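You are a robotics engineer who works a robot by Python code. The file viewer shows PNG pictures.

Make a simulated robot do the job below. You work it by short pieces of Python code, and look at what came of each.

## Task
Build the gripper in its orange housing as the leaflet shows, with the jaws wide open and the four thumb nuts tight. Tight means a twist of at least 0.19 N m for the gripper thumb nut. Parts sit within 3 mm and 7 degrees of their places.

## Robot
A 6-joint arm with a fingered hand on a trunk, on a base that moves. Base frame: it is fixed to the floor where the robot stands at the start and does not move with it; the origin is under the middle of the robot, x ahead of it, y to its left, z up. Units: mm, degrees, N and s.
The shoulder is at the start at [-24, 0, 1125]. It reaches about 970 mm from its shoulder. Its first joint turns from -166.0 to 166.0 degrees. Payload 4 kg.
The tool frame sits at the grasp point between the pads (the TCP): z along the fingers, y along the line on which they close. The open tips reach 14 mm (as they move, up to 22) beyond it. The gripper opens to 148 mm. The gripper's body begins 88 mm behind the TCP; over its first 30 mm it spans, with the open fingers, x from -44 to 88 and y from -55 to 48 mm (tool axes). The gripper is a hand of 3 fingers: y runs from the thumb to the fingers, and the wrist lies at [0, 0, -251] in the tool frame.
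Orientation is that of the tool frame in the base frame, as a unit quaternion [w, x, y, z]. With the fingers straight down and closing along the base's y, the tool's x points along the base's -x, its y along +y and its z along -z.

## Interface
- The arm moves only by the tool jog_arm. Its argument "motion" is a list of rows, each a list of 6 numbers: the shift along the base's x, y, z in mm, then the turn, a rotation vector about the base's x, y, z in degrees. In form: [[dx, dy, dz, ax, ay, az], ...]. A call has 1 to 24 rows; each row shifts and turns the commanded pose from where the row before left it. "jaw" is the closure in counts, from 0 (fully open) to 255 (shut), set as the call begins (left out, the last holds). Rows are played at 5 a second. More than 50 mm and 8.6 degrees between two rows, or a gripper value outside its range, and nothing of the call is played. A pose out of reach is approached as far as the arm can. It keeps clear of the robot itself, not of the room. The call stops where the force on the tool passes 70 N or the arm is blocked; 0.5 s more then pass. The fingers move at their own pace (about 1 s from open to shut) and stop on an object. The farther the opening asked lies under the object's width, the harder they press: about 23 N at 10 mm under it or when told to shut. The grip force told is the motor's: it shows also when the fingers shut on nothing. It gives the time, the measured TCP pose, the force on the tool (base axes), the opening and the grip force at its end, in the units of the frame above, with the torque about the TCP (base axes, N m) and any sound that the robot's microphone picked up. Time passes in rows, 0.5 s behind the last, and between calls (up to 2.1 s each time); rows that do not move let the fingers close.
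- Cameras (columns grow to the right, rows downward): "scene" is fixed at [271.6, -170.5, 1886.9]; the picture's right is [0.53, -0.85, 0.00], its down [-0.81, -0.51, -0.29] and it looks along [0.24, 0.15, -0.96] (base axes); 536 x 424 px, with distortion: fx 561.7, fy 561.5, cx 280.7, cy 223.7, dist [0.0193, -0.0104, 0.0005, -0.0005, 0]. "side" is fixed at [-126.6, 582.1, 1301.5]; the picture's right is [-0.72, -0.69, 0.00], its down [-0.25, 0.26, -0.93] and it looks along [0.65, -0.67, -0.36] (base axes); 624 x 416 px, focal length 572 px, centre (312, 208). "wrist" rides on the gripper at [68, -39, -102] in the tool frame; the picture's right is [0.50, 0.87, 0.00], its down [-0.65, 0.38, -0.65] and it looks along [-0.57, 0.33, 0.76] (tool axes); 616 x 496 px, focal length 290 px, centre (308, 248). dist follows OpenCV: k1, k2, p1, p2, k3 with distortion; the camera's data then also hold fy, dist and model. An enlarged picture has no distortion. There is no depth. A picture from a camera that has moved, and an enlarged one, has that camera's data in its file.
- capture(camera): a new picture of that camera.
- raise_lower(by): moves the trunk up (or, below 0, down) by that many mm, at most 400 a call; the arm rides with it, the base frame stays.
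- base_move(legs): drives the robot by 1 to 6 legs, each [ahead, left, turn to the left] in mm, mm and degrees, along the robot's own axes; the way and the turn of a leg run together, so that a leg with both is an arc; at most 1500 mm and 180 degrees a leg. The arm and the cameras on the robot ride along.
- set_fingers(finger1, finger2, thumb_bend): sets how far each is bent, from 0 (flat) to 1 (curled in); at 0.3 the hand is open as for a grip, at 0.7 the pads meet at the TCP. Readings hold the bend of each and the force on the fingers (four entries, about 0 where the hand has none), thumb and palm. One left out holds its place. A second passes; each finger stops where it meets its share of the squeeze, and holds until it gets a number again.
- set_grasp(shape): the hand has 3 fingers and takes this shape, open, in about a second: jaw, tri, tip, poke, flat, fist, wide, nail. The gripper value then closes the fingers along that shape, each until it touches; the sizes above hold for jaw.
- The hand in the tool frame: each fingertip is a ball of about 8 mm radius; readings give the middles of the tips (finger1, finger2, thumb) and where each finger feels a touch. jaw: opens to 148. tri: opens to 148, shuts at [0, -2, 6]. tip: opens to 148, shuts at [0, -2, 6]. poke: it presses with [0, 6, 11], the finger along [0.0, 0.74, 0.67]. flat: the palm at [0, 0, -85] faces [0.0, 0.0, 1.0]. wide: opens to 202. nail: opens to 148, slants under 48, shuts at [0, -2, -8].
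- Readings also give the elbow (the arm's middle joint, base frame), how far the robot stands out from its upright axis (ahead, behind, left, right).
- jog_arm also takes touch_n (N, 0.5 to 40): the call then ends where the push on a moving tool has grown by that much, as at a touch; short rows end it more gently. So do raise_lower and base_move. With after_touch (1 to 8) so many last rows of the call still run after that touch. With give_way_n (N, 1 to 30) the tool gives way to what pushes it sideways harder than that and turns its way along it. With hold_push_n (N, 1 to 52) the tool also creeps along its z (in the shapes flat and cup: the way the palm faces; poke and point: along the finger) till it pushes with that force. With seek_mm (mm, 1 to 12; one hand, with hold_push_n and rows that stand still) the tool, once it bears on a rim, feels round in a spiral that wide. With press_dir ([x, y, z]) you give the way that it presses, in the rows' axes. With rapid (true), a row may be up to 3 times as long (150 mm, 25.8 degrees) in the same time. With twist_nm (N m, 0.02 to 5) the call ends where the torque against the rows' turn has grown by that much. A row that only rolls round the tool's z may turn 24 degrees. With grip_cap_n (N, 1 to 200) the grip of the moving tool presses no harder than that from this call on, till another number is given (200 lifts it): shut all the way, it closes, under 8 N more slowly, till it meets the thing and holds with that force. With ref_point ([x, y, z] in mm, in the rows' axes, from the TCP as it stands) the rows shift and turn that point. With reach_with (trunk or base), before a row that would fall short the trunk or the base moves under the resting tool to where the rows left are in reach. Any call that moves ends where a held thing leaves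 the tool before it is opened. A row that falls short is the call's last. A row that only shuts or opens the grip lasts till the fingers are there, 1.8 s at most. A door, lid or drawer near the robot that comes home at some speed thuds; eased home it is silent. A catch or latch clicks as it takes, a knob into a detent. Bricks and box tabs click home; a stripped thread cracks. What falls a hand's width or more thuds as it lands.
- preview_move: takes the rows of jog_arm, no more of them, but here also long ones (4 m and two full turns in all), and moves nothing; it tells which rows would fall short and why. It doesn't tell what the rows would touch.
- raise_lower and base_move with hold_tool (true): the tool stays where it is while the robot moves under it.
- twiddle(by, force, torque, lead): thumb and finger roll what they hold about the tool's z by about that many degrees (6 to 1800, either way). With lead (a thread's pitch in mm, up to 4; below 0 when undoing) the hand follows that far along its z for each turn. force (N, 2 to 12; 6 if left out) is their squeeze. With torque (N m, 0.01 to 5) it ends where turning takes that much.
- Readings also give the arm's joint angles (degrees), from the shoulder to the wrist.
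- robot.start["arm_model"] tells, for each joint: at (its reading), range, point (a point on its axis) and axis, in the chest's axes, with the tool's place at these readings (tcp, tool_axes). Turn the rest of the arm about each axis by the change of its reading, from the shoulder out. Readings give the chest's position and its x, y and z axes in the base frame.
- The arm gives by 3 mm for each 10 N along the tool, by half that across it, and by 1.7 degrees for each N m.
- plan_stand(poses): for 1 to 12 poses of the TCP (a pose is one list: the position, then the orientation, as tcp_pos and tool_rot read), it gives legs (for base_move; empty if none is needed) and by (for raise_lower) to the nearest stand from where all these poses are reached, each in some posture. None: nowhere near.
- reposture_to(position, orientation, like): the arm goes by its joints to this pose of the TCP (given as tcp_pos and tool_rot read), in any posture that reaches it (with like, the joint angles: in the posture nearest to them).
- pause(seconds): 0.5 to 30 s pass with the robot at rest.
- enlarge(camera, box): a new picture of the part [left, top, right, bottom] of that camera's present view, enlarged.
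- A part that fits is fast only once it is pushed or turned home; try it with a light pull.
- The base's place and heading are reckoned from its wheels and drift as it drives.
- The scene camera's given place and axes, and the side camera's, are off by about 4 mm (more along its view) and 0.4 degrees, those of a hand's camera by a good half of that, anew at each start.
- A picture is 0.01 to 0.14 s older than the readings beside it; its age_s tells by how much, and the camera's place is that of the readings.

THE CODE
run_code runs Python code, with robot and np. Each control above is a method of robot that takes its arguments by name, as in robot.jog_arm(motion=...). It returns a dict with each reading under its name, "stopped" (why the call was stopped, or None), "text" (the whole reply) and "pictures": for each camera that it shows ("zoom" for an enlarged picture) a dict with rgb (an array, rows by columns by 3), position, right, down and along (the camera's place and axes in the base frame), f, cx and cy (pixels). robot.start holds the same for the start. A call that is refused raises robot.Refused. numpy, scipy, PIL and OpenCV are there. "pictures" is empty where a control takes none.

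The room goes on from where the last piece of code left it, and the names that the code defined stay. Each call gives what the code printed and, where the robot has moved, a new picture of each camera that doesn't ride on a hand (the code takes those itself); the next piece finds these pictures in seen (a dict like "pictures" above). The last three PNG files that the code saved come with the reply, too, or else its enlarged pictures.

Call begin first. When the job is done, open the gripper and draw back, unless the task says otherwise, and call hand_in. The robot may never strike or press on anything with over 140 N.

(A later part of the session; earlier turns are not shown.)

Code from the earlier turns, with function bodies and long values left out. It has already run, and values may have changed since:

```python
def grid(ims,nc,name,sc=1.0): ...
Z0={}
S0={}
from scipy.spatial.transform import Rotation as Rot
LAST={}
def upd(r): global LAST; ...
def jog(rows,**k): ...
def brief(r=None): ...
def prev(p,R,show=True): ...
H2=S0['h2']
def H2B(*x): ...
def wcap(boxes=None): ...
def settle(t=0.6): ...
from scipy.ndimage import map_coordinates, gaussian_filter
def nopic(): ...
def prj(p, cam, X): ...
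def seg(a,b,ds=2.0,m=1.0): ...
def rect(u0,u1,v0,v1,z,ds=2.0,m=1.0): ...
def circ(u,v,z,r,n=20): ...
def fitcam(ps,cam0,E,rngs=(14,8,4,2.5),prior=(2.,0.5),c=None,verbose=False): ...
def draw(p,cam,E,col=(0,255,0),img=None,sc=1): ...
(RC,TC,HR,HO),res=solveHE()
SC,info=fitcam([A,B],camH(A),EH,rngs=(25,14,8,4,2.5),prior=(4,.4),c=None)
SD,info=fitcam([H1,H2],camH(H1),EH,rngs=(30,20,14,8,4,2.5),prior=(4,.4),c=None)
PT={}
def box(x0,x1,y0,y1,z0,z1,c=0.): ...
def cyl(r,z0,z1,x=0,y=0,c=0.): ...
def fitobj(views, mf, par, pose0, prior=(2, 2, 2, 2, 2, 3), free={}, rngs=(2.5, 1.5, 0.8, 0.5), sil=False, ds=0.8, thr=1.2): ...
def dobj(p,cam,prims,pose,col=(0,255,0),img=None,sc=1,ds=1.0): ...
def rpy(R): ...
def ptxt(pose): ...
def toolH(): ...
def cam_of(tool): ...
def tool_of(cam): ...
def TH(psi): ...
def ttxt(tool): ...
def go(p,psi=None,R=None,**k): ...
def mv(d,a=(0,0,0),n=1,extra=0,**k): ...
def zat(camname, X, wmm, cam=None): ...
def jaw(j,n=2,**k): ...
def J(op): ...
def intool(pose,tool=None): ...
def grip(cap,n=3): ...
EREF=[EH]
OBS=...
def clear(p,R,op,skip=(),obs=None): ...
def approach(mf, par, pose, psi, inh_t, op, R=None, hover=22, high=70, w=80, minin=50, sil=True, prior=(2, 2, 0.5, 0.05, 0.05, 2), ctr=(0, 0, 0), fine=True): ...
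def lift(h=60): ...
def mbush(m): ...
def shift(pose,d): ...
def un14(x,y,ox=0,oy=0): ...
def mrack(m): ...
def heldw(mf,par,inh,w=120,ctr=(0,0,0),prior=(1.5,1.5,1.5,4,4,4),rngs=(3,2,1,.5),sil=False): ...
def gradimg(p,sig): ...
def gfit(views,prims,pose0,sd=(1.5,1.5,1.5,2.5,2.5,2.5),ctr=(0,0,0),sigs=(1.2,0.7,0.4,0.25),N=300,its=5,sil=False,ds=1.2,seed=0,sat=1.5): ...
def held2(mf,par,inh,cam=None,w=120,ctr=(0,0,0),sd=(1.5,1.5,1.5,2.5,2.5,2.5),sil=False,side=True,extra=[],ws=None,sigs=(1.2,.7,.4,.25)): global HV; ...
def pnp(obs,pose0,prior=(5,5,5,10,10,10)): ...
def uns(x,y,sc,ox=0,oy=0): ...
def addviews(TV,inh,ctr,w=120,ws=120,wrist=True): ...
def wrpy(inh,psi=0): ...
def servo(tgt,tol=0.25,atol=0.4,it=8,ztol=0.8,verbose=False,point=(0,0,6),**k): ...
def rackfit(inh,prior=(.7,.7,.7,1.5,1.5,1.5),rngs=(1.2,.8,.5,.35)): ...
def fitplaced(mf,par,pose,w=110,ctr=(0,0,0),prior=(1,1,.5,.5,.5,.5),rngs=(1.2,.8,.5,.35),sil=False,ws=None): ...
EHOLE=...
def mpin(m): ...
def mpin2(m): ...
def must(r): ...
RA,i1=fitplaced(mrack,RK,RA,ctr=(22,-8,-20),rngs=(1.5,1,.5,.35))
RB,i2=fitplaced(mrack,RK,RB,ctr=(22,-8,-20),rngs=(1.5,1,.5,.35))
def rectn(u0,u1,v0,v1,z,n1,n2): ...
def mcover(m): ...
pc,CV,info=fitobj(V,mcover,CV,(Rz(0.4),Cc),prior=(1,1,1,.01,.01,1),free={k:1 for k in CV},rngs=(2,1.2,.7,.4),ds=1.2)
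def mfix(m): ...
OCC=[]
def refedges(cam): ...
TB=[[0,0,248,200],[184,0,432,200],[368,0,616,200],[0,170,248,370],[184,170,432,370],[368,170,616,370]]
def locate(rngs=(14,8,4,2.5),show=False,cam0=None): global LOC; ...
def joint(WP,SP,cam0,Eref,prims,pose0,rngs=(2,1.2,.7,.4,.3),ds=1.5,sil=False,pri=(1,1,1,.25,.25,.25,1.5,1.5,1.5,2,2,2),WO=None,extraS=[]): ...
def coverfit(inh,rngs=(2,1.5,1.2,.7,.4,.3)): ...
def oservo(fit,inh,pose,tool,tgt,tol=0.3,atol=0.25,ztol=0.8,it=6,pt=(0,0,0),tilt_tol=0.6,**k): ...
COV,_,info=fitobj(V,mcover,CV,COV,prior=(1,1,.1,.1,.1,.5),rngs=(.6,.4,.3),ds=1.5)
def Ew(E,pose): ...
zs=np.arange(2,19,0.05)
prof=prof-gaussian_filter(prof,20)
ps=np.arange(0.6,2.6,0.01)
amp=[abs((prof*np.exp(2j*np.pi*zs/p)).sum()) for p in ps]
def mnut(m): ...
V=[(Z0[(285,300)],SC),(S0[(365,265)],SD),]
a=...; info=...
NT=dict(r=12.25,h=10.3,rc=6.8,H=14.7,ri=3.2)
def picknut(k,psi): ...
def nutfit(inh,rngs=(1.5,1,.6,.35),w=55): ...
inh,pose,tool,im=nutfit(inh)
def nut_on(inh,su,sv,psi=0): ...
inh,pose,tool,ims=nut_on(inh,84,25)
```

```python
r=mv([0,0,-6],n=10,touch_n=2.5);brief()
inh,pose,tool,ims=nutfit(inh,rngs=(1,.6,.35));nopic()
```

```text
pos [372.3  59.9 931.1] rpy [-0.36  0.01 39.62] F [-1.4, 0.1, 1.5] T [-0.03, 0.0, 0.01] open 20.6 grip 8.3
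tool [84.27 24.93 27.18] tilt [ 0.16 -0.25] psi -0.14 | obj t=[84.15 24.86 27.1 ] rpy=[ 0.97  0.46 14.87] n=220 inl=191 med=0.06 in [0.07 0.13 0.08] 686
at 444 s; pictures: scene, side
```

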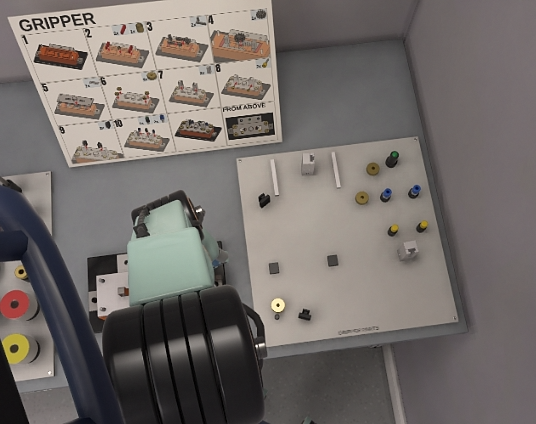

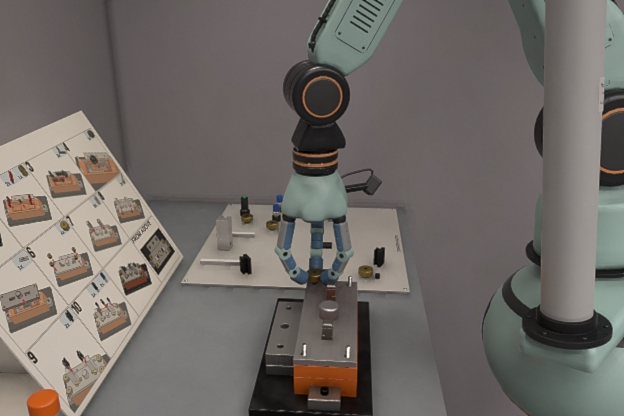

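```python
mv([0,0,0],[0,0,60],n=5);brief()
r=upd(robot.twiddle(by=40,force=6,lead=1.0));print(r['text']);brief()
inh,pose,tool,ims=nutfit(inh,rngs=(1,.6,.35))
grid(ims,2,'a.png',0.8)
```

```text
pos [372.3  62.4 931.6] rpy [-0.32  0.03 99.66] F [2.9, 1.5, 0.3] T [-0.04, -0.03, -0.23] open 19.6 grip 7.9
time: 451.1
tcp_pos: [371.0, 61.7, 930.8]
tool_rot: [0.002, -0.502, 0.865, -0.002]
contact_force: [-0.5, 0.2, 1.0]
mean force: [0.91, -0.36, 0.27]
ft_torque: [-0.02, 0.0, -0.03]
opening: 28.4
grip_force: 0.1
shape: tip
bend: [0.63, 0.62, 0.63]
finger forces: [0.1, 0.1, 0.0, 0.0, 0.1, 0.0]
fingertips: [[18.6, 11.3, 5.8], [-18.7, 10.6, 5.7], [0.0, -22.3, 6.2]]
joint angles: [-47.1, 14.6, 0.0, 131.1, -11.9, 29.6, -93.2]
elbow: [249.7, -104.5, 1465.7]
trunk travel left (down, up): [-275.0, 42.0]
robot x, y, heading: [140.9, -201.4, -0.2]
stands out: [291.0, 278.0, 356.0, 260.0]
chest position: [86.2, -198.6, 1129.3]
chest axes: [[0.9912, -0.0031, -0.1322], [0.0032, 1.0, 0.0], [0.1322, -0.0004, 0.9912]]
fingers rolled: 40.0
strokes: 1
pos [371.   61.7 930.8] rpy [-0.31 -0.08 60.26] F [-0.5, 0.2, 1.0] T [-0.02, 0.0, -0.03] open 28.4 grip 0.1
tool [84.58 25.28 28.01] tilt [-0.11 -0.5 ] psi 20.46 | obj t=[83.88 25.17 27.28] rpy=[ 0.73 -1.03 35.47] n=351 inl=284 med=0.10 in [-0.14  0.7   0.73] 575
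at 451 s; pictures: scene, side, a.png
```

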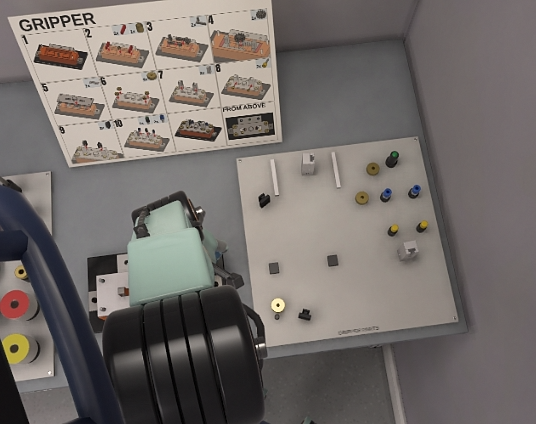

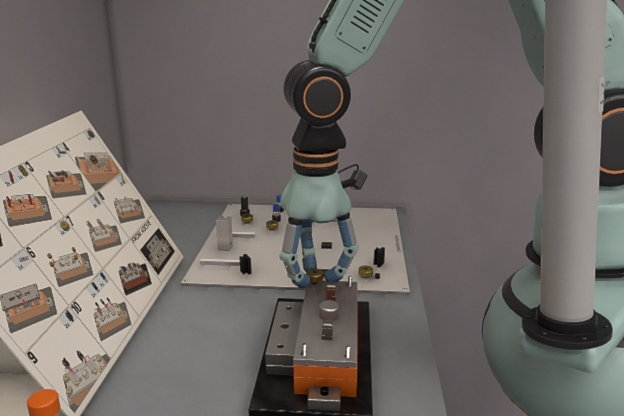

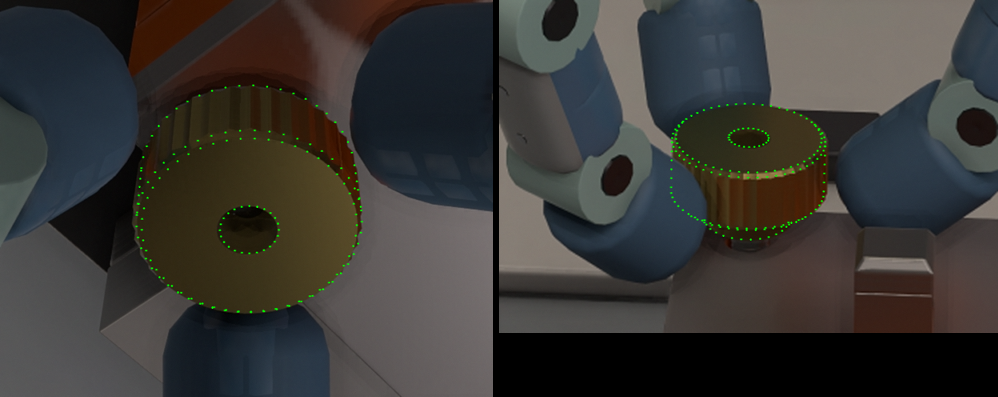

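```python
mv([-0.4,0,0.3],[0,0,40],n=4,extra=2);brief();print(LAST.get('mean force'))
grip(8,2);brief()
for k in range(4):
    mv([0,0,-15/360],[0,0,-15],n=2);brief()
settle();brief()
inh,pose,tool,ims=nutfit(inh,rngs=(1,.6,.35))
grid(ims,2,'a.png',0.8)
```

```text
pos [370.9  61.8 930.8] rpy [ -0.23   0.1  100.39] F [-0.3, 0.6, 0.0] T [0.02, -0.01, 0.0] open 28.5 grip 0.1
[-0.17, 0.06, -0.26]
open 19.5 grip 8.1 [6.6, 7.0, 0.1, 0.1, 7.6, 0.0] [[14.5, 8.6, 6.0], [-16.2, 9.7, 6.0], [-0.3, -17.1, 6.5]] [1.7, -1.0, 0.2]
pos [371.1  61.8 930.5] rpy [ -0.32   0.03 100.3 ] F [1.7, -1.0, 0.2] T [0.03, -0.01, -0.01] open 19.5 grip 8.1
pos [370.8  62.  930.6] rpy [-0.4  -0.1  85.22] F [1.6, 1.4, -0.2] T [0.0, -0.01, 0.06] open 19.4 grip 7.8
pos [370.7  62.  930.7] rpy [-0.41  0.01 70.21] F [-0.4, 0.8, -0.7] T [0.01, -0.02, 0.05] open 19.1 grip 8.0
pos [370.5  61.9 930.4] rpy [-0.57 -0.09 55.03] F [2.1, 1.4, -0.3] T [-0.01, 0.0, 0.03] open 19.1 grip 7.7
pos [370.6  62.  930.7] rpy [-0.29 -0.14 39.99] F [0.7, 0.1, 1.1] T [-0.06, -0.01, 0.01] open 19.1 grip 8.1
pos [370.7  62.  930.6] rpy [-0.19 -0.18 40.24] F [1.4, -0.6, 0.8] T [-0.05, 0.01, 0.03] open 19.1 grip 7.9
tool [83.82 24.82 26.75] tilt [ 0.36 -0.15] psi 0.35 | obj t=[83.43 25.01 26.05] rpy=[ 0.94 -2.43 15.37] n=176 inl=146 med=0.09 in [-0.18  0.39  0.7 ] 699
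at 458 s; pictures: scene, side, a.png
```

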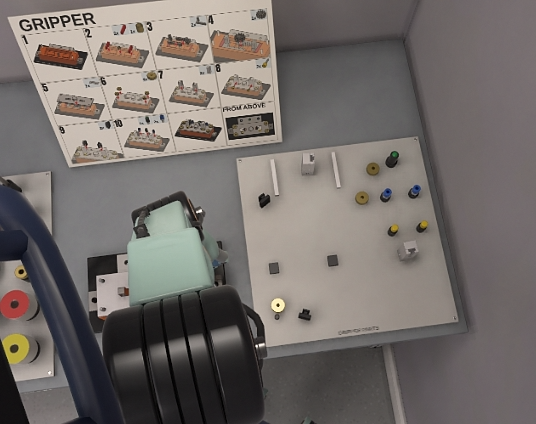

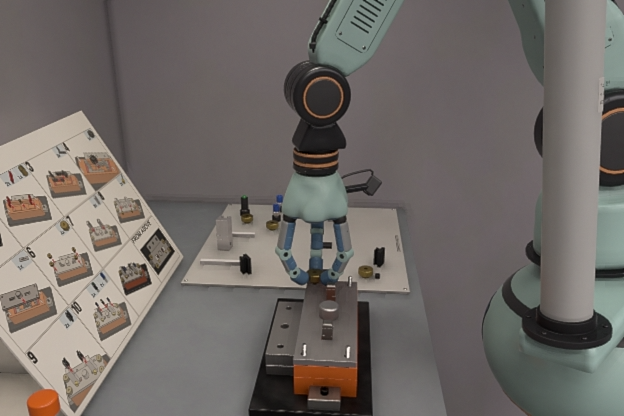

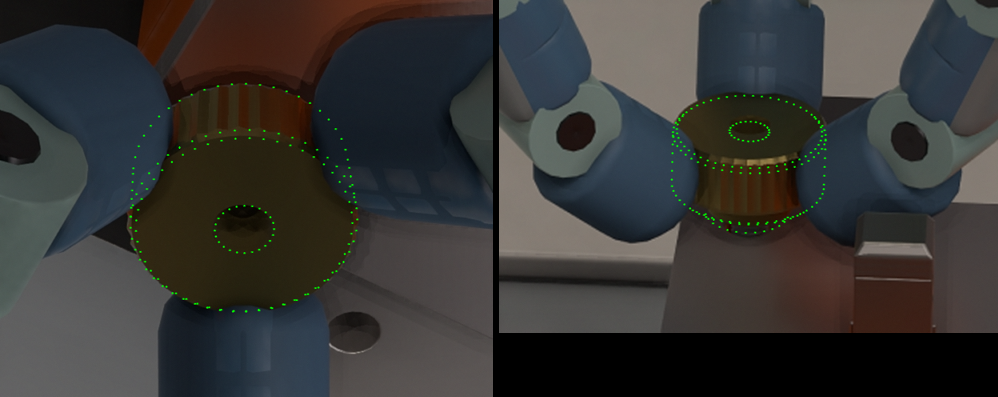

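```python
def nutz(su,sv,z0):
    cam=locate();tool=tool_of(cam);pose=(np.eye(3),np.array([su,sv,z0]));X=pose[1]-[0,0,6]
    V=[(zat('wrist',X,55,cam),cam),(zat('side',X,80),SD)]
    pose,_,info=fitobj(V,mnut,NT,pose,prior=(.15,.15,1,.02,.02,.01),rngs=(1.2,.8,.5,.35),sil=True,ds=.5)
    return pose,tool,[dobj(p,c,mnut(NT),pose,ds=2) for p,c in V],info
def stroke(ang,cap=8,tw=0.12,n=4,dz=True):
    jaw(255,1,grip_cap_n=cap);jog([[0]*6]*2)
    a0=rpy(toolH()[0]@TH(0).T)[2]
    r=mv([0,0,-ang/360 if dz else 0],[0,0,-ang],n=n,twist_nm=tw)
    T=r['ft_torque'][2];F=r['contact_force'];st=r['stopped']
    a1=rpy(toolH()[0]@TH(0).T)[2];turned=(a0-a1+180)%360-180
    return turned,T,F,st
def reopen(psi,op=29):
    jaw(J(op),2)
    a=(psi-rpy(toolH()[0]@TH(0).T)[2]+180)%360-180
    return mv([0,0,0],[0,0,a],n=max(1,int(np.ceil(abs(a)/16))),touch_n=6)
def recentre(su,sv,psi,z0,zoff=1.6):
    pose,tool,ims,info=nutz(su,sv,z0)
    tg=(TH(psi),np.array([su,sv,pose[1][2]+zoff]));e=tg[1]-tool[1];a=Rot.from_matrix(tg[0]@tool[0].T).as_rotvec(degrees=True)
    print('nut z %.2f'%pose[1][2],info,'err',e,a)
    if np.abs(e).max()>0.4 or np.abs(a[:2]).max()>0.5: mv(e*0.8,a*0.8,touch_n=5)
    return pose[1][2],ims
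reopen(62);z,ims=recentre(84,25,62,26.8)
for t in range(2):
    for k in range(6):
        tu,T,F,st=stroke(62);print(f'{tu:.0f} T={T} F={F}',st or '')
        r=reopen(62)
        if st or r['stopped']: print(r['stopped']);break
    z,ims=recentre(84,25,62,z-1.0)
    if st or r['stopped']: break
grid(ims,2,'a.png',0.8)
```

```text
nut z 26.97 n=337 inl=275 med=0.11 err [-0.1   0.39  0.58] [-0.24 -0.03  0.03]
62 T=0.02 F=[0.9, -0.1, 0.5] 
62 T=0.06 F=[1.4, 1.1, 0.5] 
62 T=0.03 F=[0.2, -1.0, -1.6] 
62 T=0.06 F=[0.7, 0.1, -0.1] 
62 T=0.03 F=[-1.0, 0.0, 0.3] 
62 T=0.0 F=[0.7, -0.1, 0.3] 
nut z 25.86 n=333 inl=258 med=0.10 err [-0.28  0.31 -0.77] [-0.18  0.08  0.06]
62 T=0.06 F=[0.2, -1.5, -0.5] 
62 T=0.02 F=[0.8, 0.4, 0.1] 
62 T=0.01 F=[-0.7, -0.4, -0.6] 
62 T=-0.01 F=[-0.5, -0.7, -0.9] 
62 T=0.0 F=[-0.4, -0.6, -0.2] 
62 T=0.02 F=[-0.7, -0.1, 0.3] 
nut z 24.13 n=290 inl=213 med=0.11 err [-1.42  0.24 -1.11] [-0.01 -0.12 -0.13]
at 529 s; pictures: scene, side, a.png
```

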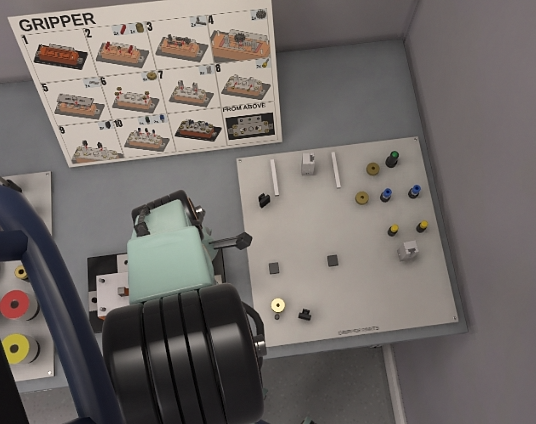

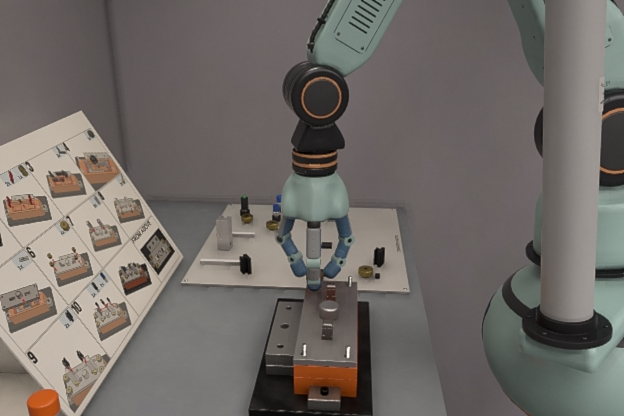

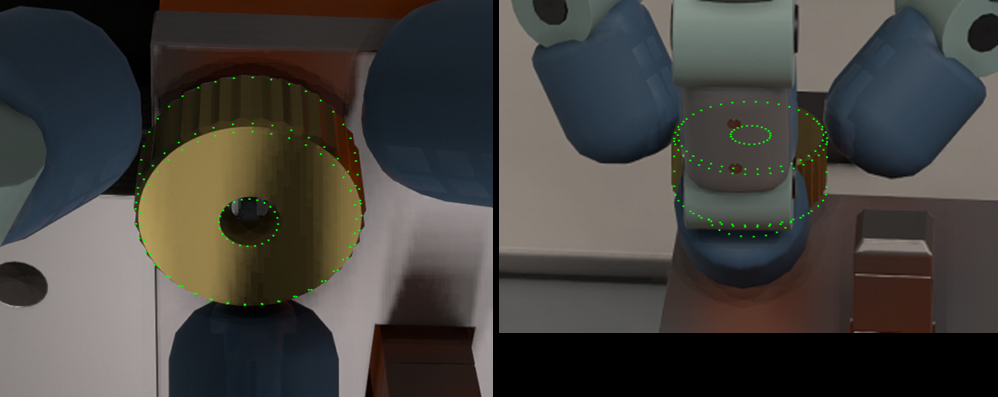

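```python
def rundown(su,sv,psi0,z,nmax=18,ang=62,every=3):
    ims=[]
    for k in range(nmax):
        tu,T,F,st=stroke(ang);z-=tu/360
        print(f'{tu:.0f} T={T} F={F}','TWIST-STOP' if st else '')
        if st: return z,True,ims
        if k%every==every-1:
            jaw(J(29),2);z,ims=recentre(su,sv,psi0-ang,z)
        r=reopen(psi0)
        if r['stopped']: brief();return z,False,ims
    return z,False,ims
z,hit,ims=rundown(84,25,62,24.8,nmax=16)
print(LAST['text'][-400:]);brief()
if ims: grid(ims,2,'a.png',0.8)
else: nopic()
```

```text
62 T=-0.01 F=[1.3, -1.2, -1.0] 
62 T=0.04 F=[4.8, -1.7, 0.1] 
62 T=0.0 F=[3.5, -2.1, 0.2] 
nut z 24.42 n=379 inl=300 med=0.09 err [ 1.4  -0.75  0.36] [-0.06 -0.09 -0.24]
62 T=0.04 F=[-0.6, 0.5, 0.0] 
62 T=0.03 F=[1.3, 1.3, -1.1] 
62 T=0.03 F=[2.5, 1.8, 0.0] 
nut z 23.92 n=362 inl=304 med=0.08 err [ 0.46  0.28 -0.64] [ 0.19 -0.07 -0.02]
62 T=0.0 F=[-0.7, 0.4, -1.4] 
62 T=0.02 F=[-0.6, 2.1, -0.5] 
62 T=0.01 F=[-0.1, 0.3, 0.1] 
nut z 23.43 n=384 inl=317 med=0.07 err [ 0.37 -0.29 -0.98] [-0.31  0.1  -0.17]
62 T=0.03 F=[-0.4, 0.2, -0.5] 
62 T=0.06 F=[-0.9, 0.0, -0.7] 
62 T=0.11 F=[0.1, -1.0, 0.3] 
nut z 23.17 n=353 inl=287 med=0.07 err [-0.14  0.01  0.17] [ 0.05 -0.08  0.03]
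50 T=0.21 F=[-1.1, -1.9, -0.2] TWIST-STOP
 a turn about the tool's z of: [250.0, -80.0]
trunk travel left (down, up): [-275.0, 42.0]
robot x, y, heading: [140.9, -201.4, -0.2]
stands out: [287.0, 278.0, 356.0, 260.0]
chest position: [86.0, -198.8, 1129.3]
chest axes: [[0.9912, -0.0031, -0.132], [0.0032, 1.0, 0.0001], [0.132, -0.0006, 0.9912]]
stopped in row 4: the torque grew by the amount asked; the commanded pose is now the measured one
pos [369.7  59.4 928.9] rpy [-0.    0.26 51.7 ] F [-1.1, -1.9, -0.2] T [0.03, 0.04, 0.21] open 21.1 grip 8.1 STOP:stopped in row 4: the torque grew by the amount asked; the commanded pose is now the measured one
at 600 s; pictures: scene, side, a.png
```

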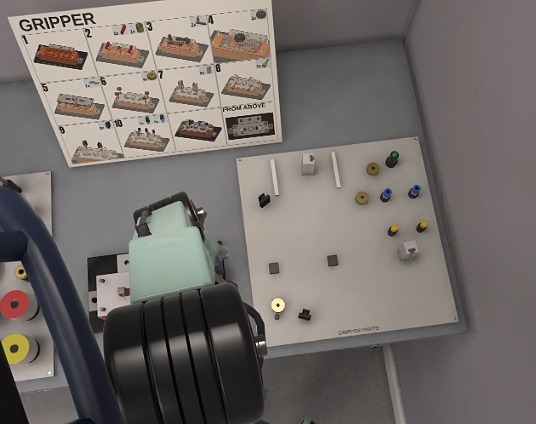

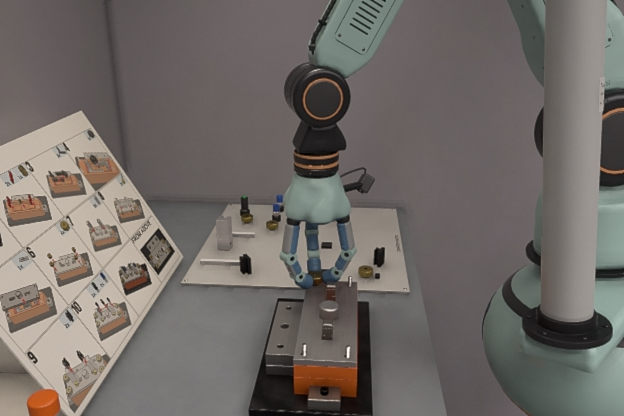

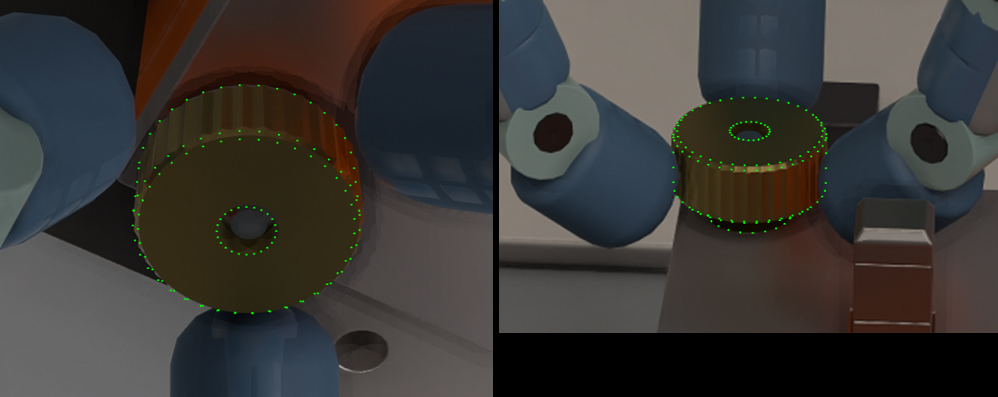

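```python
def torq(n=4):
    T=[]
    for i in range(n): T.append(jog([[0]*6])['ft_torque'][2])
    return float(np.mean(T))
def tighten(psi0,target=0.27,maxang=62,cap=15,step=4):
    for rep in range(4):
        reopen(psi0);T0=torq(5)
        jaw(255,1,grip_cap_n=cap);jog([[0]*6]*5);log=[]
        for k in range(int(maxang/step)):
            r=mv([0,0,0],[0,0,-step],n=1);T=r['ft_torque'][2]-T0
            if T>target-0.05: T=(T+3*(torq(3)-T0))/4
            log.append(round(T,2))
            if T>=target or r['stopped'] or 'crack' in r['text']: break
        print('T0 %.3f'%T0,log,LAST['grip_force'],LAST['contact_force'])
        if T>=target or r['stopped']: break
    return T
T=tighten(62);print(T,torq(5));print(LAST['text'][:200])
jaw(J(29),2);pose,tool,ims,info=nutz(84,25,23);print(pose[1],ttxt(tool))
grid(ims,2,'a.png',0.8)
```

```text
T0 -0.002 [0.06, 0.11, 0.13, 0.14, 0.18, 0.19, 0.2, 0.17, 0.2, 0.18, 0.03, -0.04, -0.04, -0.01, 0.0] 14.7 [6.2, 1.0, 0.9]
T0 -0.006 [-0.0, 0.07, 0.07, 0.17, 0.22, 0.24, 0.23, 0.26, 0.26, 0.21, 0.22, 0.18, 0.13, 0.06, 0.13] 14.7 [-0.6, 4.7, 0.0]
T0 0.004 [0.1, 0.07, 0.1, 0.2, 0.2, 0.21, 0.18, 0.21, 0.19, 0.2, 0.09, 0.22, 0.08, 0.14, 0.21] 14.7 [9.8, 12.6, 9.0]
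T0 -0.012 [0.08, 0.11, 0.15, 0.18, 0.23, 0.21, 0.19, 0.16, 0.21, 0.2, 0.19, 0.21, 0.18, 0.19, 0.14] 15.1 [3.1, 1.2, 0.0]
0.14200000000000002 0.164
time: 679.0
tcp_pos: [371.3, 60.2, 929.2]
tool_rot: [-0.004, -0.357, 0.934, 0.0]
contact_force: [2.0, 2.6, 0.5]
mean force: [1.64, 1.94, 0.25]
ft_torque: [-0.01, -0.03, 0.19]
opening: 19.6
grip_force:
[84.07 24.87 23.15] tool [84.29 23.45 24.72] tilt [-0.34  0.13] psi 1.71
at 680 s; pictures: scene, side, a.png
```

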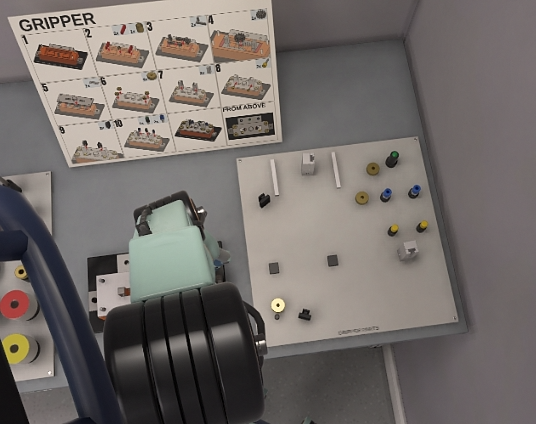

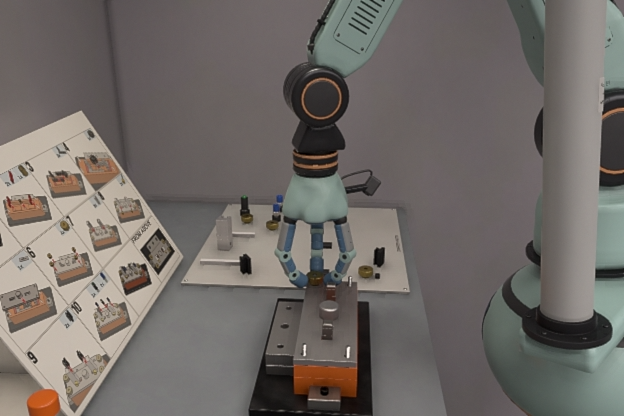

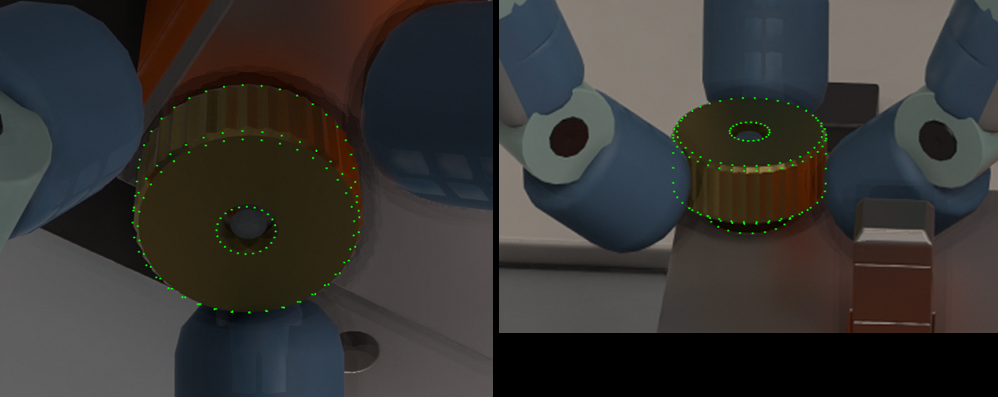

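```python
recentre(84,25,2,23.1,zoff=1.3);reopen(62)
jaw(255,1,grip_cap_n=200);jog([[0]*6]*6);print(LAST['grip_force'],LAST['fingertips'],LAST['contact_force'],LAST['ft_torque'])
best=0
for k in range(12):
    r=mv([0,0,0],[0,0,-3],n=1);T=(r['ft_torque'][2]+2*torq(2))/3;best=max(best,T)
    print(f'{T:.3f}',LAST['fingertips'],LAST['finger forces'],LAST['mean force'])
    if T>0.29 or T<best-0.05: break
cam=locate();ims=[zat('wrist',[84,25,18],60,cam),zat('side',[84,25,18],80)]
jaw(J(29),2)
grid(ims,2,'a.png',0.8)
```

```text
nut z 23.13 n=348 inl=286 med=0.07 err [-0.29  1.55 -0.29] [ 0.34 -0.11  0.29]
16.1 [[15.3, 8.1, 6.0], [-15.0, 9.5, 6.3], [-0.4, -16.9, 6.1]] [-0.8, -0.7, 0.3] [0.02, -0.01, 0.01]
0.097 [[15.3, 8.1, 6.0], [-14.5, 9.1, 6.1], [-0.4, -16.9, 6.1]] [21.2, 20.8, 0.0, 0.1, 22.1, 0.1] [0.11, 0.55, -0.04]
0.160 [[14.8, 7.2, 6.0], [-13.9, 10.4, 6.3], [-0.4, -16.9, 6.1]] [22.3, 21.1, 0.1, 0.0, 22.7, 0.1] [0.62, 0.72, -0.2]
0.233 [[14.8, 7.2, 6.0], [-13.9, 10.4, 6.3], [-0.4, -16.9, 6.1]] [22.6, 22.6, 0.0, 0.0, 23.2, 0.0] [0.05, -0.66, -0.01]
0.270 [[15.1, 7.2, 4.8], [-15.2, 9.9, 6.2], [-0.4, -16.9, 6.1]] [21.8, 25.4, 0.0, 0.0, 22.7, 0.0] [-0.78, -2.74, 0.0]
0.303 [[13.8, 9.3, 4.8], [-16.3, 7.5, 5.9], [-0.4, -16.9, 6.1]] [21.0, 24.4, 0.0, 0.1, 23.2, 0.1] [-0.41, -1.07, -0.26]
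at 693 s; pictures: scene, side, a.png
```

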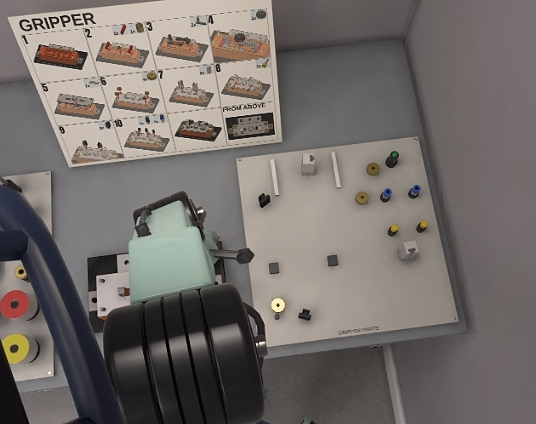

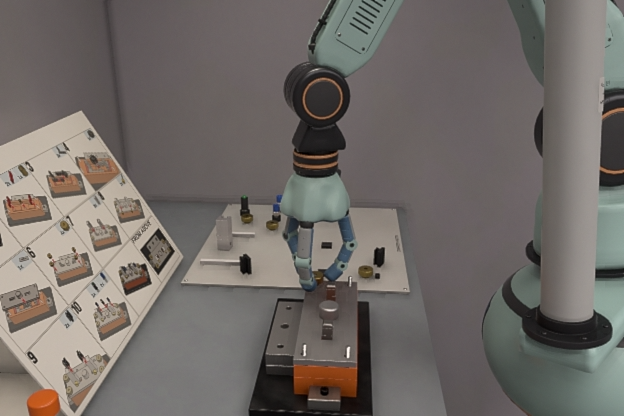

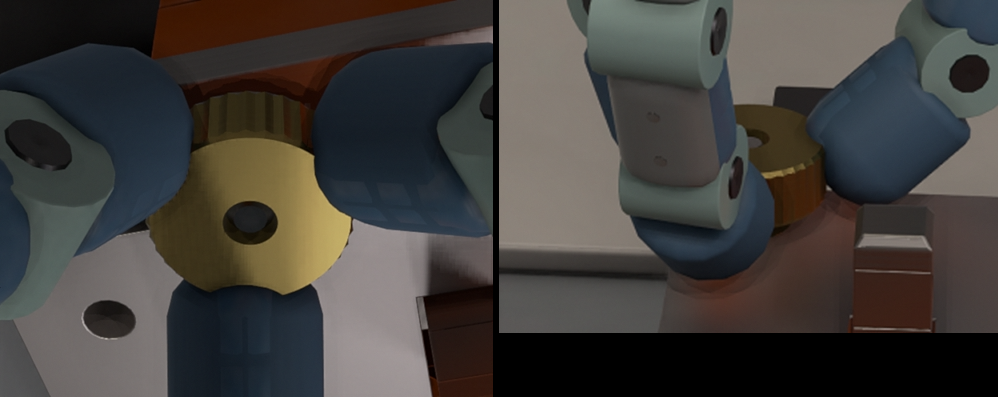

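```python
OCC.append(([cyl(10,-14,-1)],(np.eye(3),np.array([84,25,23.1]))))
def nut_on(inh,su,sv,psi):
    bot=inh[1]+inh[0]@[0,0,-NT['H']];bot[:2]=(bot[:2]+inh[1][:2])/2
    R=TH(psi);tg=(R,np.array([su,sv,24.])-R@bot)
    must(go(tg[1]+[0,0,18],R=R));must(go(tg[1]+[0,0,4],R=R,touch_n=3))
    cam=servo(tg,tol=0.3,step=3,touch_n=3,point=bot,it=6)
    r=mv([0,0,-13.5],n=15,touch_n=2.5);brief()
    return nutfit(inh,rngs=(1,.6,.35))
def tighten(psi0,target=0.28):
    reopen(psi0);jaw(255,1,grip_cap_n=200);jog([[0]*6]*10);best=0;log=[]
    for k in range(19):
        r=mv([0,0,0],[0,0,-3],n=1);T=(r['ft_torque'][2]+2*torq(2))/3;best=max(best,T);log.append(round(T,2))
        if T>target or T<best-0.06 or r['stopped']: break
    print(log,LAST['grip_force'],LAST['mean force'],[k for k in LAST if 'sound' in k])
    jaw(J(29),2);return best
mv([0,0,50],n=4);go([150,60,75],-45)
print(clear(PT['nut3']+[0,0,1],TH(-50),34,['nut3']));prev(H2B(-84,-25,60),HR@TH(2));prev(H2B(-84,25,60),HR@TH(60))
inh,ims=picknut('nut3',-50)
must(go([0,0,65],0));must(go([-84,-25,58],2));settle()
inh,pose,tool,im=nutfit(inh)
inh,pose,tool,im2=nut_on(inh,-84,-25,2)
grid(im+im2,4,'a.png',0.7)
```

```text
[(7.9, 'nut4'), (15.5, 'blue1')]
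[225.48 158.6  963.63] would fall short: row 1 (row 1: the arm would meet the robot's body; short by 9.0 mm and 2.0 degrees; the last pose is in reach with the trunk moved by -100.0 mm; with reach_with the robot looks for a place from which the rows are in reach) | fingertips at the last pose, as now bent (base frame): [[204.0, 154.0, 959.0], [233.0, 180.0, 959.0], [240.0, 143.0, 959.0]]
[263.87 190.63 963.64] every row is in reach | fingertips at the last pose, as now bent (base frame): [[256.0, 170.0, 959.0], [249.0, 209.0, 959.0], [285.0, 195.0, 959.0]]
tool [398.89 130.91 -10.9 ] tilt [ 0.24 -0.43] psi -49.71 | obj t=[399.78 129.77 -31.91] rpy=[-0. -0. -0.] n=142 inl=111 med=0.11 in tool [ 0.15 -1.29 21.02]
tool [399.19 130.65 -29.  ] tilt [ 0.24 -0.43] psi -49.71 | obj t=[399.84 130.98 -30.39] rpy=[ 0. -0.  0.] n=142 inl=112 med=0.09 in tool [-0.7  -0.16  1.39]
open 20.5 grip 2.6 [2.8, 3.2, 0.0, 0.0, 2.7, 0.0] [[15.8, 8.8, 5.7], [-15.5, 9.3, 6.2], [0.3, -18.8, 5.7]] [-0.7, 0.9, 0.2]
open 20.7 grip 5.4 [5.1, 5.5, 0.1, 0.0, 5.3, 0.1] [[15.2, 9.1, 6.6], [-15.5, 9.3, 6.2], [0.2, -18.1, 6.6]] [-0.8, -1.3, -0.2]
tool [-77.22 -21.72  59.45] tilt [-0.23  0.33] psi 1.59 | obj t=[-76.74 -21.63  58.25] rpy=[ 0.23  1.07 51.3 ] n=231 inl=217 med=0.06 in [-0.08 -0.49  1.19] 464
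servo 6 err [-0.46  0.53 -0.15] [0.31 0.32 0.03]
pos [226.2 158.9 930.8] rpy [-0.24  0.34 41.94] F [-0.3, 0.8, -1.2] T [0.02, 0.02, 0.01] open 21.1 grip 5.8 STOP:stopped in row 15: the force on the tool changed by as much as was asked; the commanded pose now lies on the row's line, as far along as the tool got
tool [-84.36 -24.93  27.86] tilt [-0.32 -0.31] psi 1.99 | obj t=[-84.02 -24.97  27.11] rpy=[ 0.21  0.92 51.7 ] n=235 inl=217 med=0.07 in [ 0.05 -0.34  0.75] 439
at 723 s; pictures: scene, side, a.png
```

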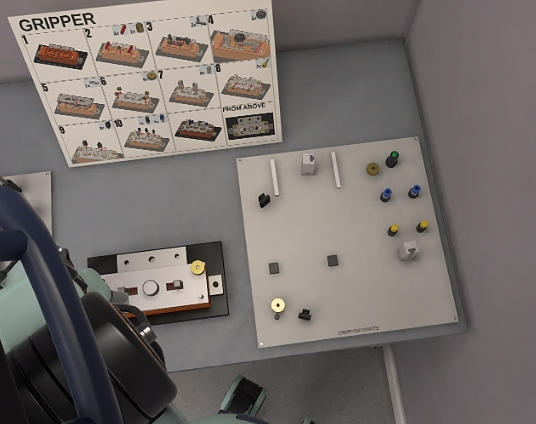

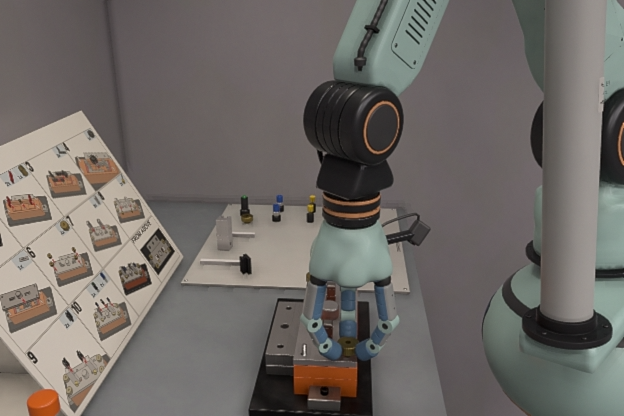

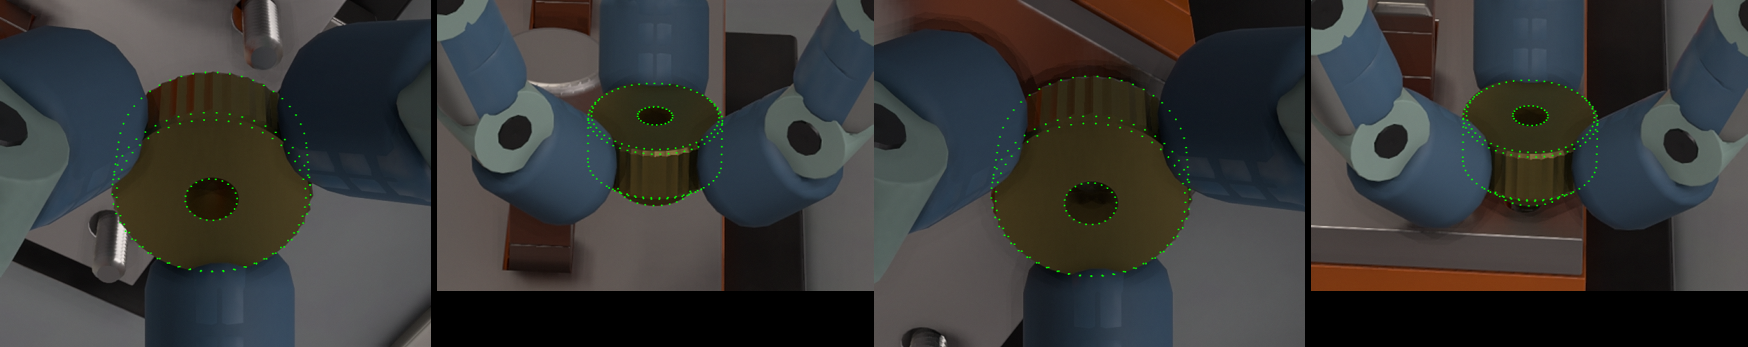

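```python
def rundown(su,sv,psi0,z,nmax=36,ang=62,every=3,at_end=True,zoff=1.7,cap=8):
    ims=[];log=[]
    for k in range(nmax):
        tu,T,F,st=stroke(ang,cap=cap);z-=tu/360
        log.append(T)
        if np.linalg.norm(F)>4: print('F',F)
        if st: print(log,st[:60],'after',round(tu));return z,True,ims
        chk=k%every==every-1
        if chk and at_end: jaw(J(29),2);z,ims=recentre(su,sv,psi0-ang,z,zoff)
        r=reopen(psi0)
        if r['stopped']: brief();print(log);return z,False,ims
        if chk and not at_end: z,ims=recentre(su,sv,psi0,z,zoff)
    print(log);return z,False,ims
mv([0,0,-0.7])
z,hit,ims=rundown(-84,-25,2,27.1,nmax=6,at_end=False)
if z<26.6 and not hit:
    z,hit,ims=rundown(-84,-25,2,z,nmax=27,at_end=False)
grid(ims,2,'a.png',0.7)
```

```text
nut z 26.67 n=372 inl=331 med=0.07 err [-0.32  0.01  0.35] [0.15 0.07 0.17]
nut z 26.15 n=381 inl=343 med=0.07 err [0.06 0.1  0.27] [ 0.28  0.33 -0.12]
[0.03, 0.0, 0.03, 0.03, 0.03, 0.04]
nut z 25.64 n=384 inl=346 med=0.08 err [ 0.12  0.45 -1.02] [ 0.37  0.05 -0.06]
nut z 25.22 n=382 inl=336 med=0.07 err [ 0.05 -0.25 -0.44] [ 0.02  0.02 -0.04]
nut z 24.71 n=377 inl=327 med=0.07 err [ 0.12 -0.63  0.09] [-0.21 -0.09 -0.23]
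nut z 24.20 n=390 inl=350 med=0.08 err [-0.26  0.38 -1.02] [0.06 0.06 0.02]
nut z 23.73 n=375 inl=330 med=0.07 err [ 0.29 -0.4  -0.53] [-0.09 -0.08  0.32]
nut z 23.25 n=371 inl=322 med=0.08 err [-0.23  0.17 -0.44] [-0.1   0.26  0.26]
[0.07, 0.0, 0.01, 0.03, 0.02, 0.01, 0.02, 0.04, 0.05, 0.06, 0.05, 0.01, 0.03, 0.02, 0.05, 0.03, -0.01, 0.04, 0.05, 0.14] stopped in row 4: the torque grew by the amount asked; the c after 62
at 867 s; pictures: scene, side, a.png
```

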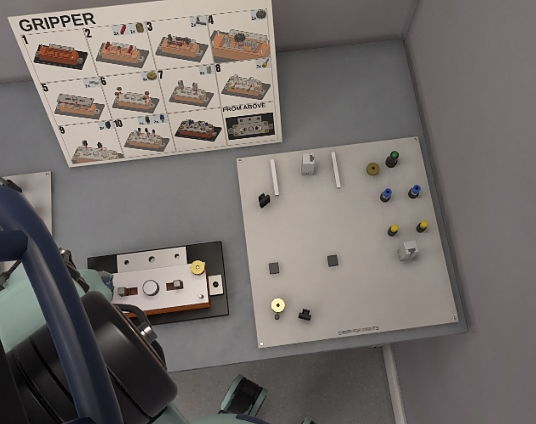

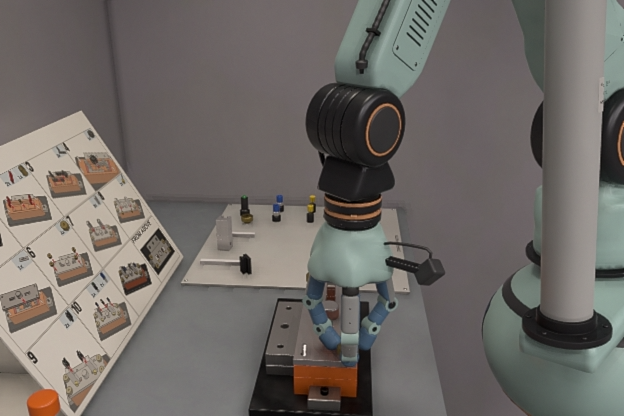

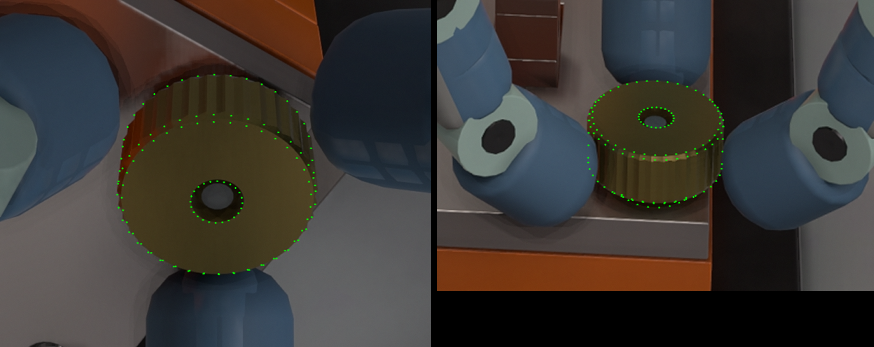

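```python
reopen(2);recentre(-84,-25,2,23.0,1.4)
b=tighten(2)
if b<0.27:
    reopen(2);recentre(-84,-25,2,23.0,1.4);b=tighten(2)
reopen(2);z,ims=recentre(-84,-25,2,23.0,1.4);nopic()
```

```text
nut z 23.20 n=376 inl=324 med=0.09 err [ 0.49  0.26 -0.3 ] [ 0.18 -0.14 -0.05]
[0.1, 0.12, 0.14, 0.15, 0.15, 0.15, 0.15, 0.19, 0.18, 0.19, 0.19, 0.2, 0.2, 0.24, 0.24, 0.24, 0.29] 22.6 [0.29, -0.66, -1.31] []
nut z 23.15 n=368 inl=313 med=0.08 err [ 0.26  0.08 -0.57] [-0.12 -0.05 -0.07]
at 898 s; pictures: scene, side
```

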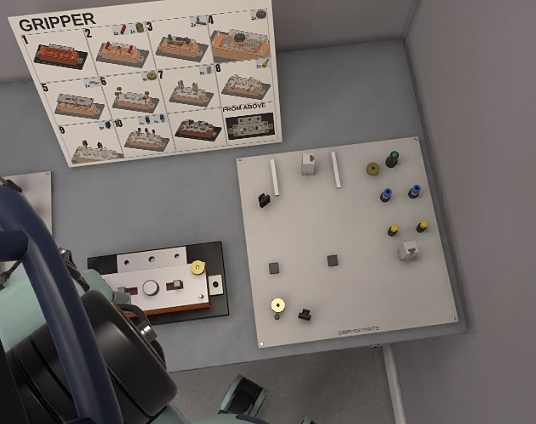

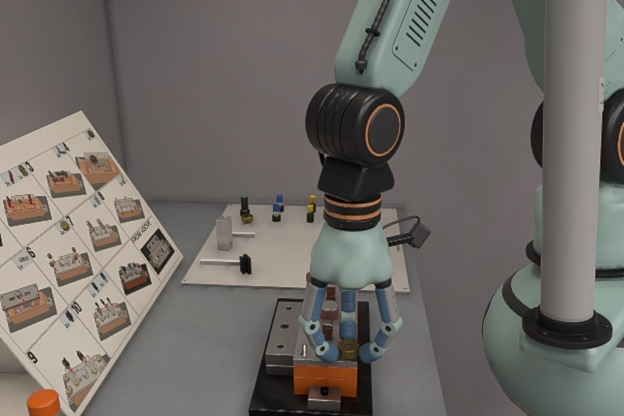

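```python
OCC.append(([cyl(10,-14,-1)],(np.eye(3),np.array([-84,-25,23.1]))))
mv([0,0,25],n=3);go([-50,-10,65],2);go([150,60,75],-40)
inh,ims=picknut('nut4',-40)
must(go([150,20,68],0));must(go([84,-25,58],0));settle()
inh,pose,tool,im=nutfit(inh)
inh,pose,tool,im2=nut_on(inh,84,-25,0)
ims=im2
if abs(pose[1][2]-27.1)<0.7:
    mv([0,0,-0.7])
    z,hit,ims=rundown(84,-25,0,27.1,nmax=6,at_end=False,zoff=2.0)
    if z<26.6 and not hit:
        z,hit,ims=rundown(84,-25,0,z,nmax=27,at_end=False,zoff=2.0)
grid(ims,2,'a.png',0.7)
```

```text
tool [429.02 187.3  -10.23] tilt [ 0.2 -0.1] psi -39.96 | obj t=[430.38 186.82 -31.16] rpy=[-0. -0. -0.] n=142 inl=129 med=0.09 in tool [-0.43 -1.32 20.93]
tool [431.53 186.11 -30.13] tilt [ 0.2 -0.1] psi -39.96 | obj t=[431.66 185.61 -31.29] rpy=[-0. -0.  0.] n=142 inl=121 med=0.11 in tool [ 0.3  -0.42  1.16]
open 20.1 grip 2.9 [2.6, 3.4, 0.1, 0.0, 3.2, 0.0] [[16.5, 9.8, 4.8], [-16.2, 10.0, 6.5], [-1.0, -17.4, 5.5]] [0.5, 0.2, -1.7]
open 19.9 grip 5.9 [4.5, 5.2, 0.0, 0.1, 5.2, 0.1] [[16.1, 9.1, 5.2], [-16.2, 10.0, 6.5], [-1.0, -17.4, 5.5]] [0.5, 0.2, -0.9]
tool [ 83.75 -25.85  57.4 ] tilt [0.27 0.12] psi 0.17 | obj t=[ 83.45 -26.17  57.72] rpy=[ 0.19  1.89 40.13] n=220 inl=201 med=0.06 in [ 0.32  0.29 -0.31] 538
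servo 6 err [ 0.14  1.38 -3.75] [ 0.53 -0.22  0.31]
pos [332.4  28.7 931.5] rpy [ 0.37  0.35 39.52] F [0.5, -1.3, 0.1] T [-0.01, -0.01, -0.02] open 18.8 grip 5.9 STOP:stopped in row 15: the force on the tool changed by as much as was asked; the commanded pose now lies on the row's line, as far along as the tool got
tool [ 84.34 -26.27  30.09] tilt [-0.57  0.03] psi -0.38 | obj t=[ 83.45 -26.71  29.63] rpy=[-0.66  0.61 39.54] n=169 inl=138 med=0.09 in [0.45 0.89 0.46] 499
at 928 s; pictures: scene, side, a.png
```

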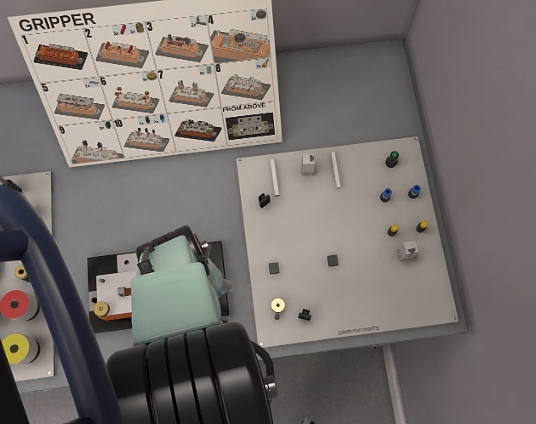

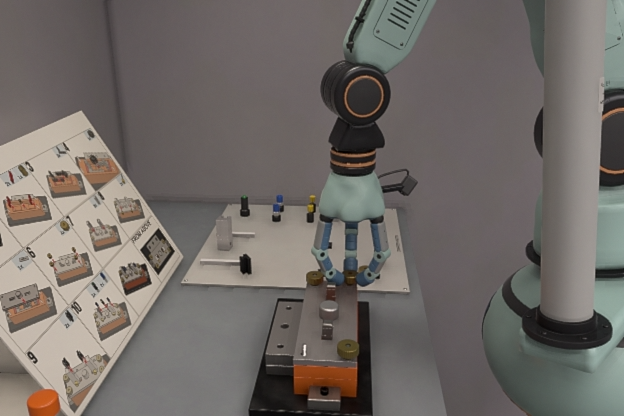

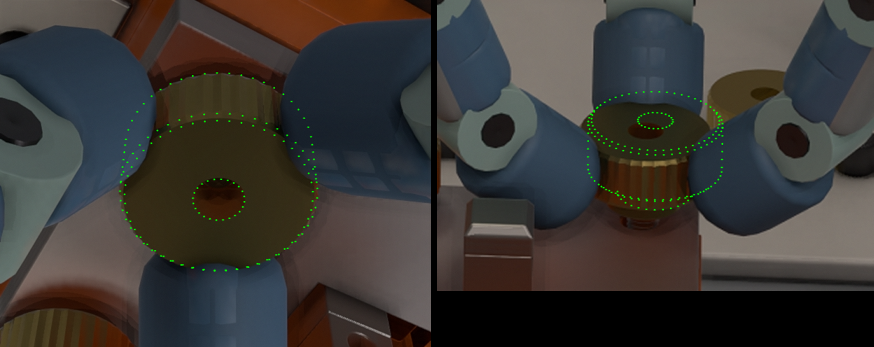

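```python
NUTS=[(84,25),(-84,-25)]
def build_ref():
    E=[EHOLE,Ew(rect(-CV['a'],CV['a'],-CV['b'],CV['b'],0,2.0),COV),seg((-95,-35.8,0),(95,-35.8,0),3)]
    for u,v in NUTS: E+=[circ(u,v,23.15,11.8,40),circ(u,v,23.15,3.2,20)]
    E+=[Ew(rectn(CV['s0'],CV['s1'],-CV['sv'],CV['sv'],0,16,8),COV),Ew(rectn(-CV['s1'],-CV['s0'],-CV['sv'],CV['sv'],0,16,8),COV)]
    EREF[0]=np.vstack(E)
build_ref()
OCC[:]=[([box(-92,92,-33,33,-5.5,-2.5),cyl(11,2,14)],COV),([box(-5,5,-5,5,-20,-1)],RA),([box(-5,5,-5,5,-20,-1)],RB)]+[([cyl(9.5,-12,-2.5)],(np.eye(3),np.array([u,v,23.1]))) for u,v in NUTS]
def locate(show=False,cam0=None):
    ps=wcap(TB); cam0=cam0 or cam_of(toolH());E=refedges(cam0);best=None
    for rngs in [(6,4,2.5),(11,7,4,2.5),(16,11,7,4,2.5)]:
        cam,info=fitcam(ps,cam0,E,rngs=rngs,prior=(0.6,0.15),c=toolH()[1])
        d=info['d'];sc=info['inl']-4*((d[:3]/0.8)**2).sum()-4*((d[3:]/0.2)**2).sum()
        if best is None or sc>best[0]: best=(sc,cam,info)
    _,cam,info=best
    global LOC; LOC=(ps,cam,info,E)
    if show or info['inl']<120 or np.abs(info['d'][:3]).max()>2.2: print('loc',info)
    return cam
cam=locate(show=True);print(ttxt(tool_of(cam)),ttxt(toolH()))
g=[draw(p,cam,LOC[3]) for p in LOC[0]]
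inh=(inh[0],np.array([0,0,0.]))
inh,pose,tool,im=nutfit(inh)
grid(g[:3]+im,3,'a.png',0.8)
```

```text
loc {'d': array([ 0.69,  0.06,  1.65, -0.22,  0.03,  0.05]), 'n': 708, 'inl': 506, 'med': 0.39310017202546244}
tool [ 84.91 -26.07  29.43] tilt [-0.59  0.43] psi -0.28 tool [ 84.22 -26.13  27.79] tilt [-0.37  0.4 ] psi -0.33
tool [ 84.92 -26.06  29.43] tilt [-0.6   0.43] psi -0.28 | obj t=[ 83.86 -26.36  28.71] rpy=[-1.07 -0.15 39.65] n=169 inl=136 med=0.08 in [0.3  1.05 0.72] 512
at 928 s; pictures: a.png
```

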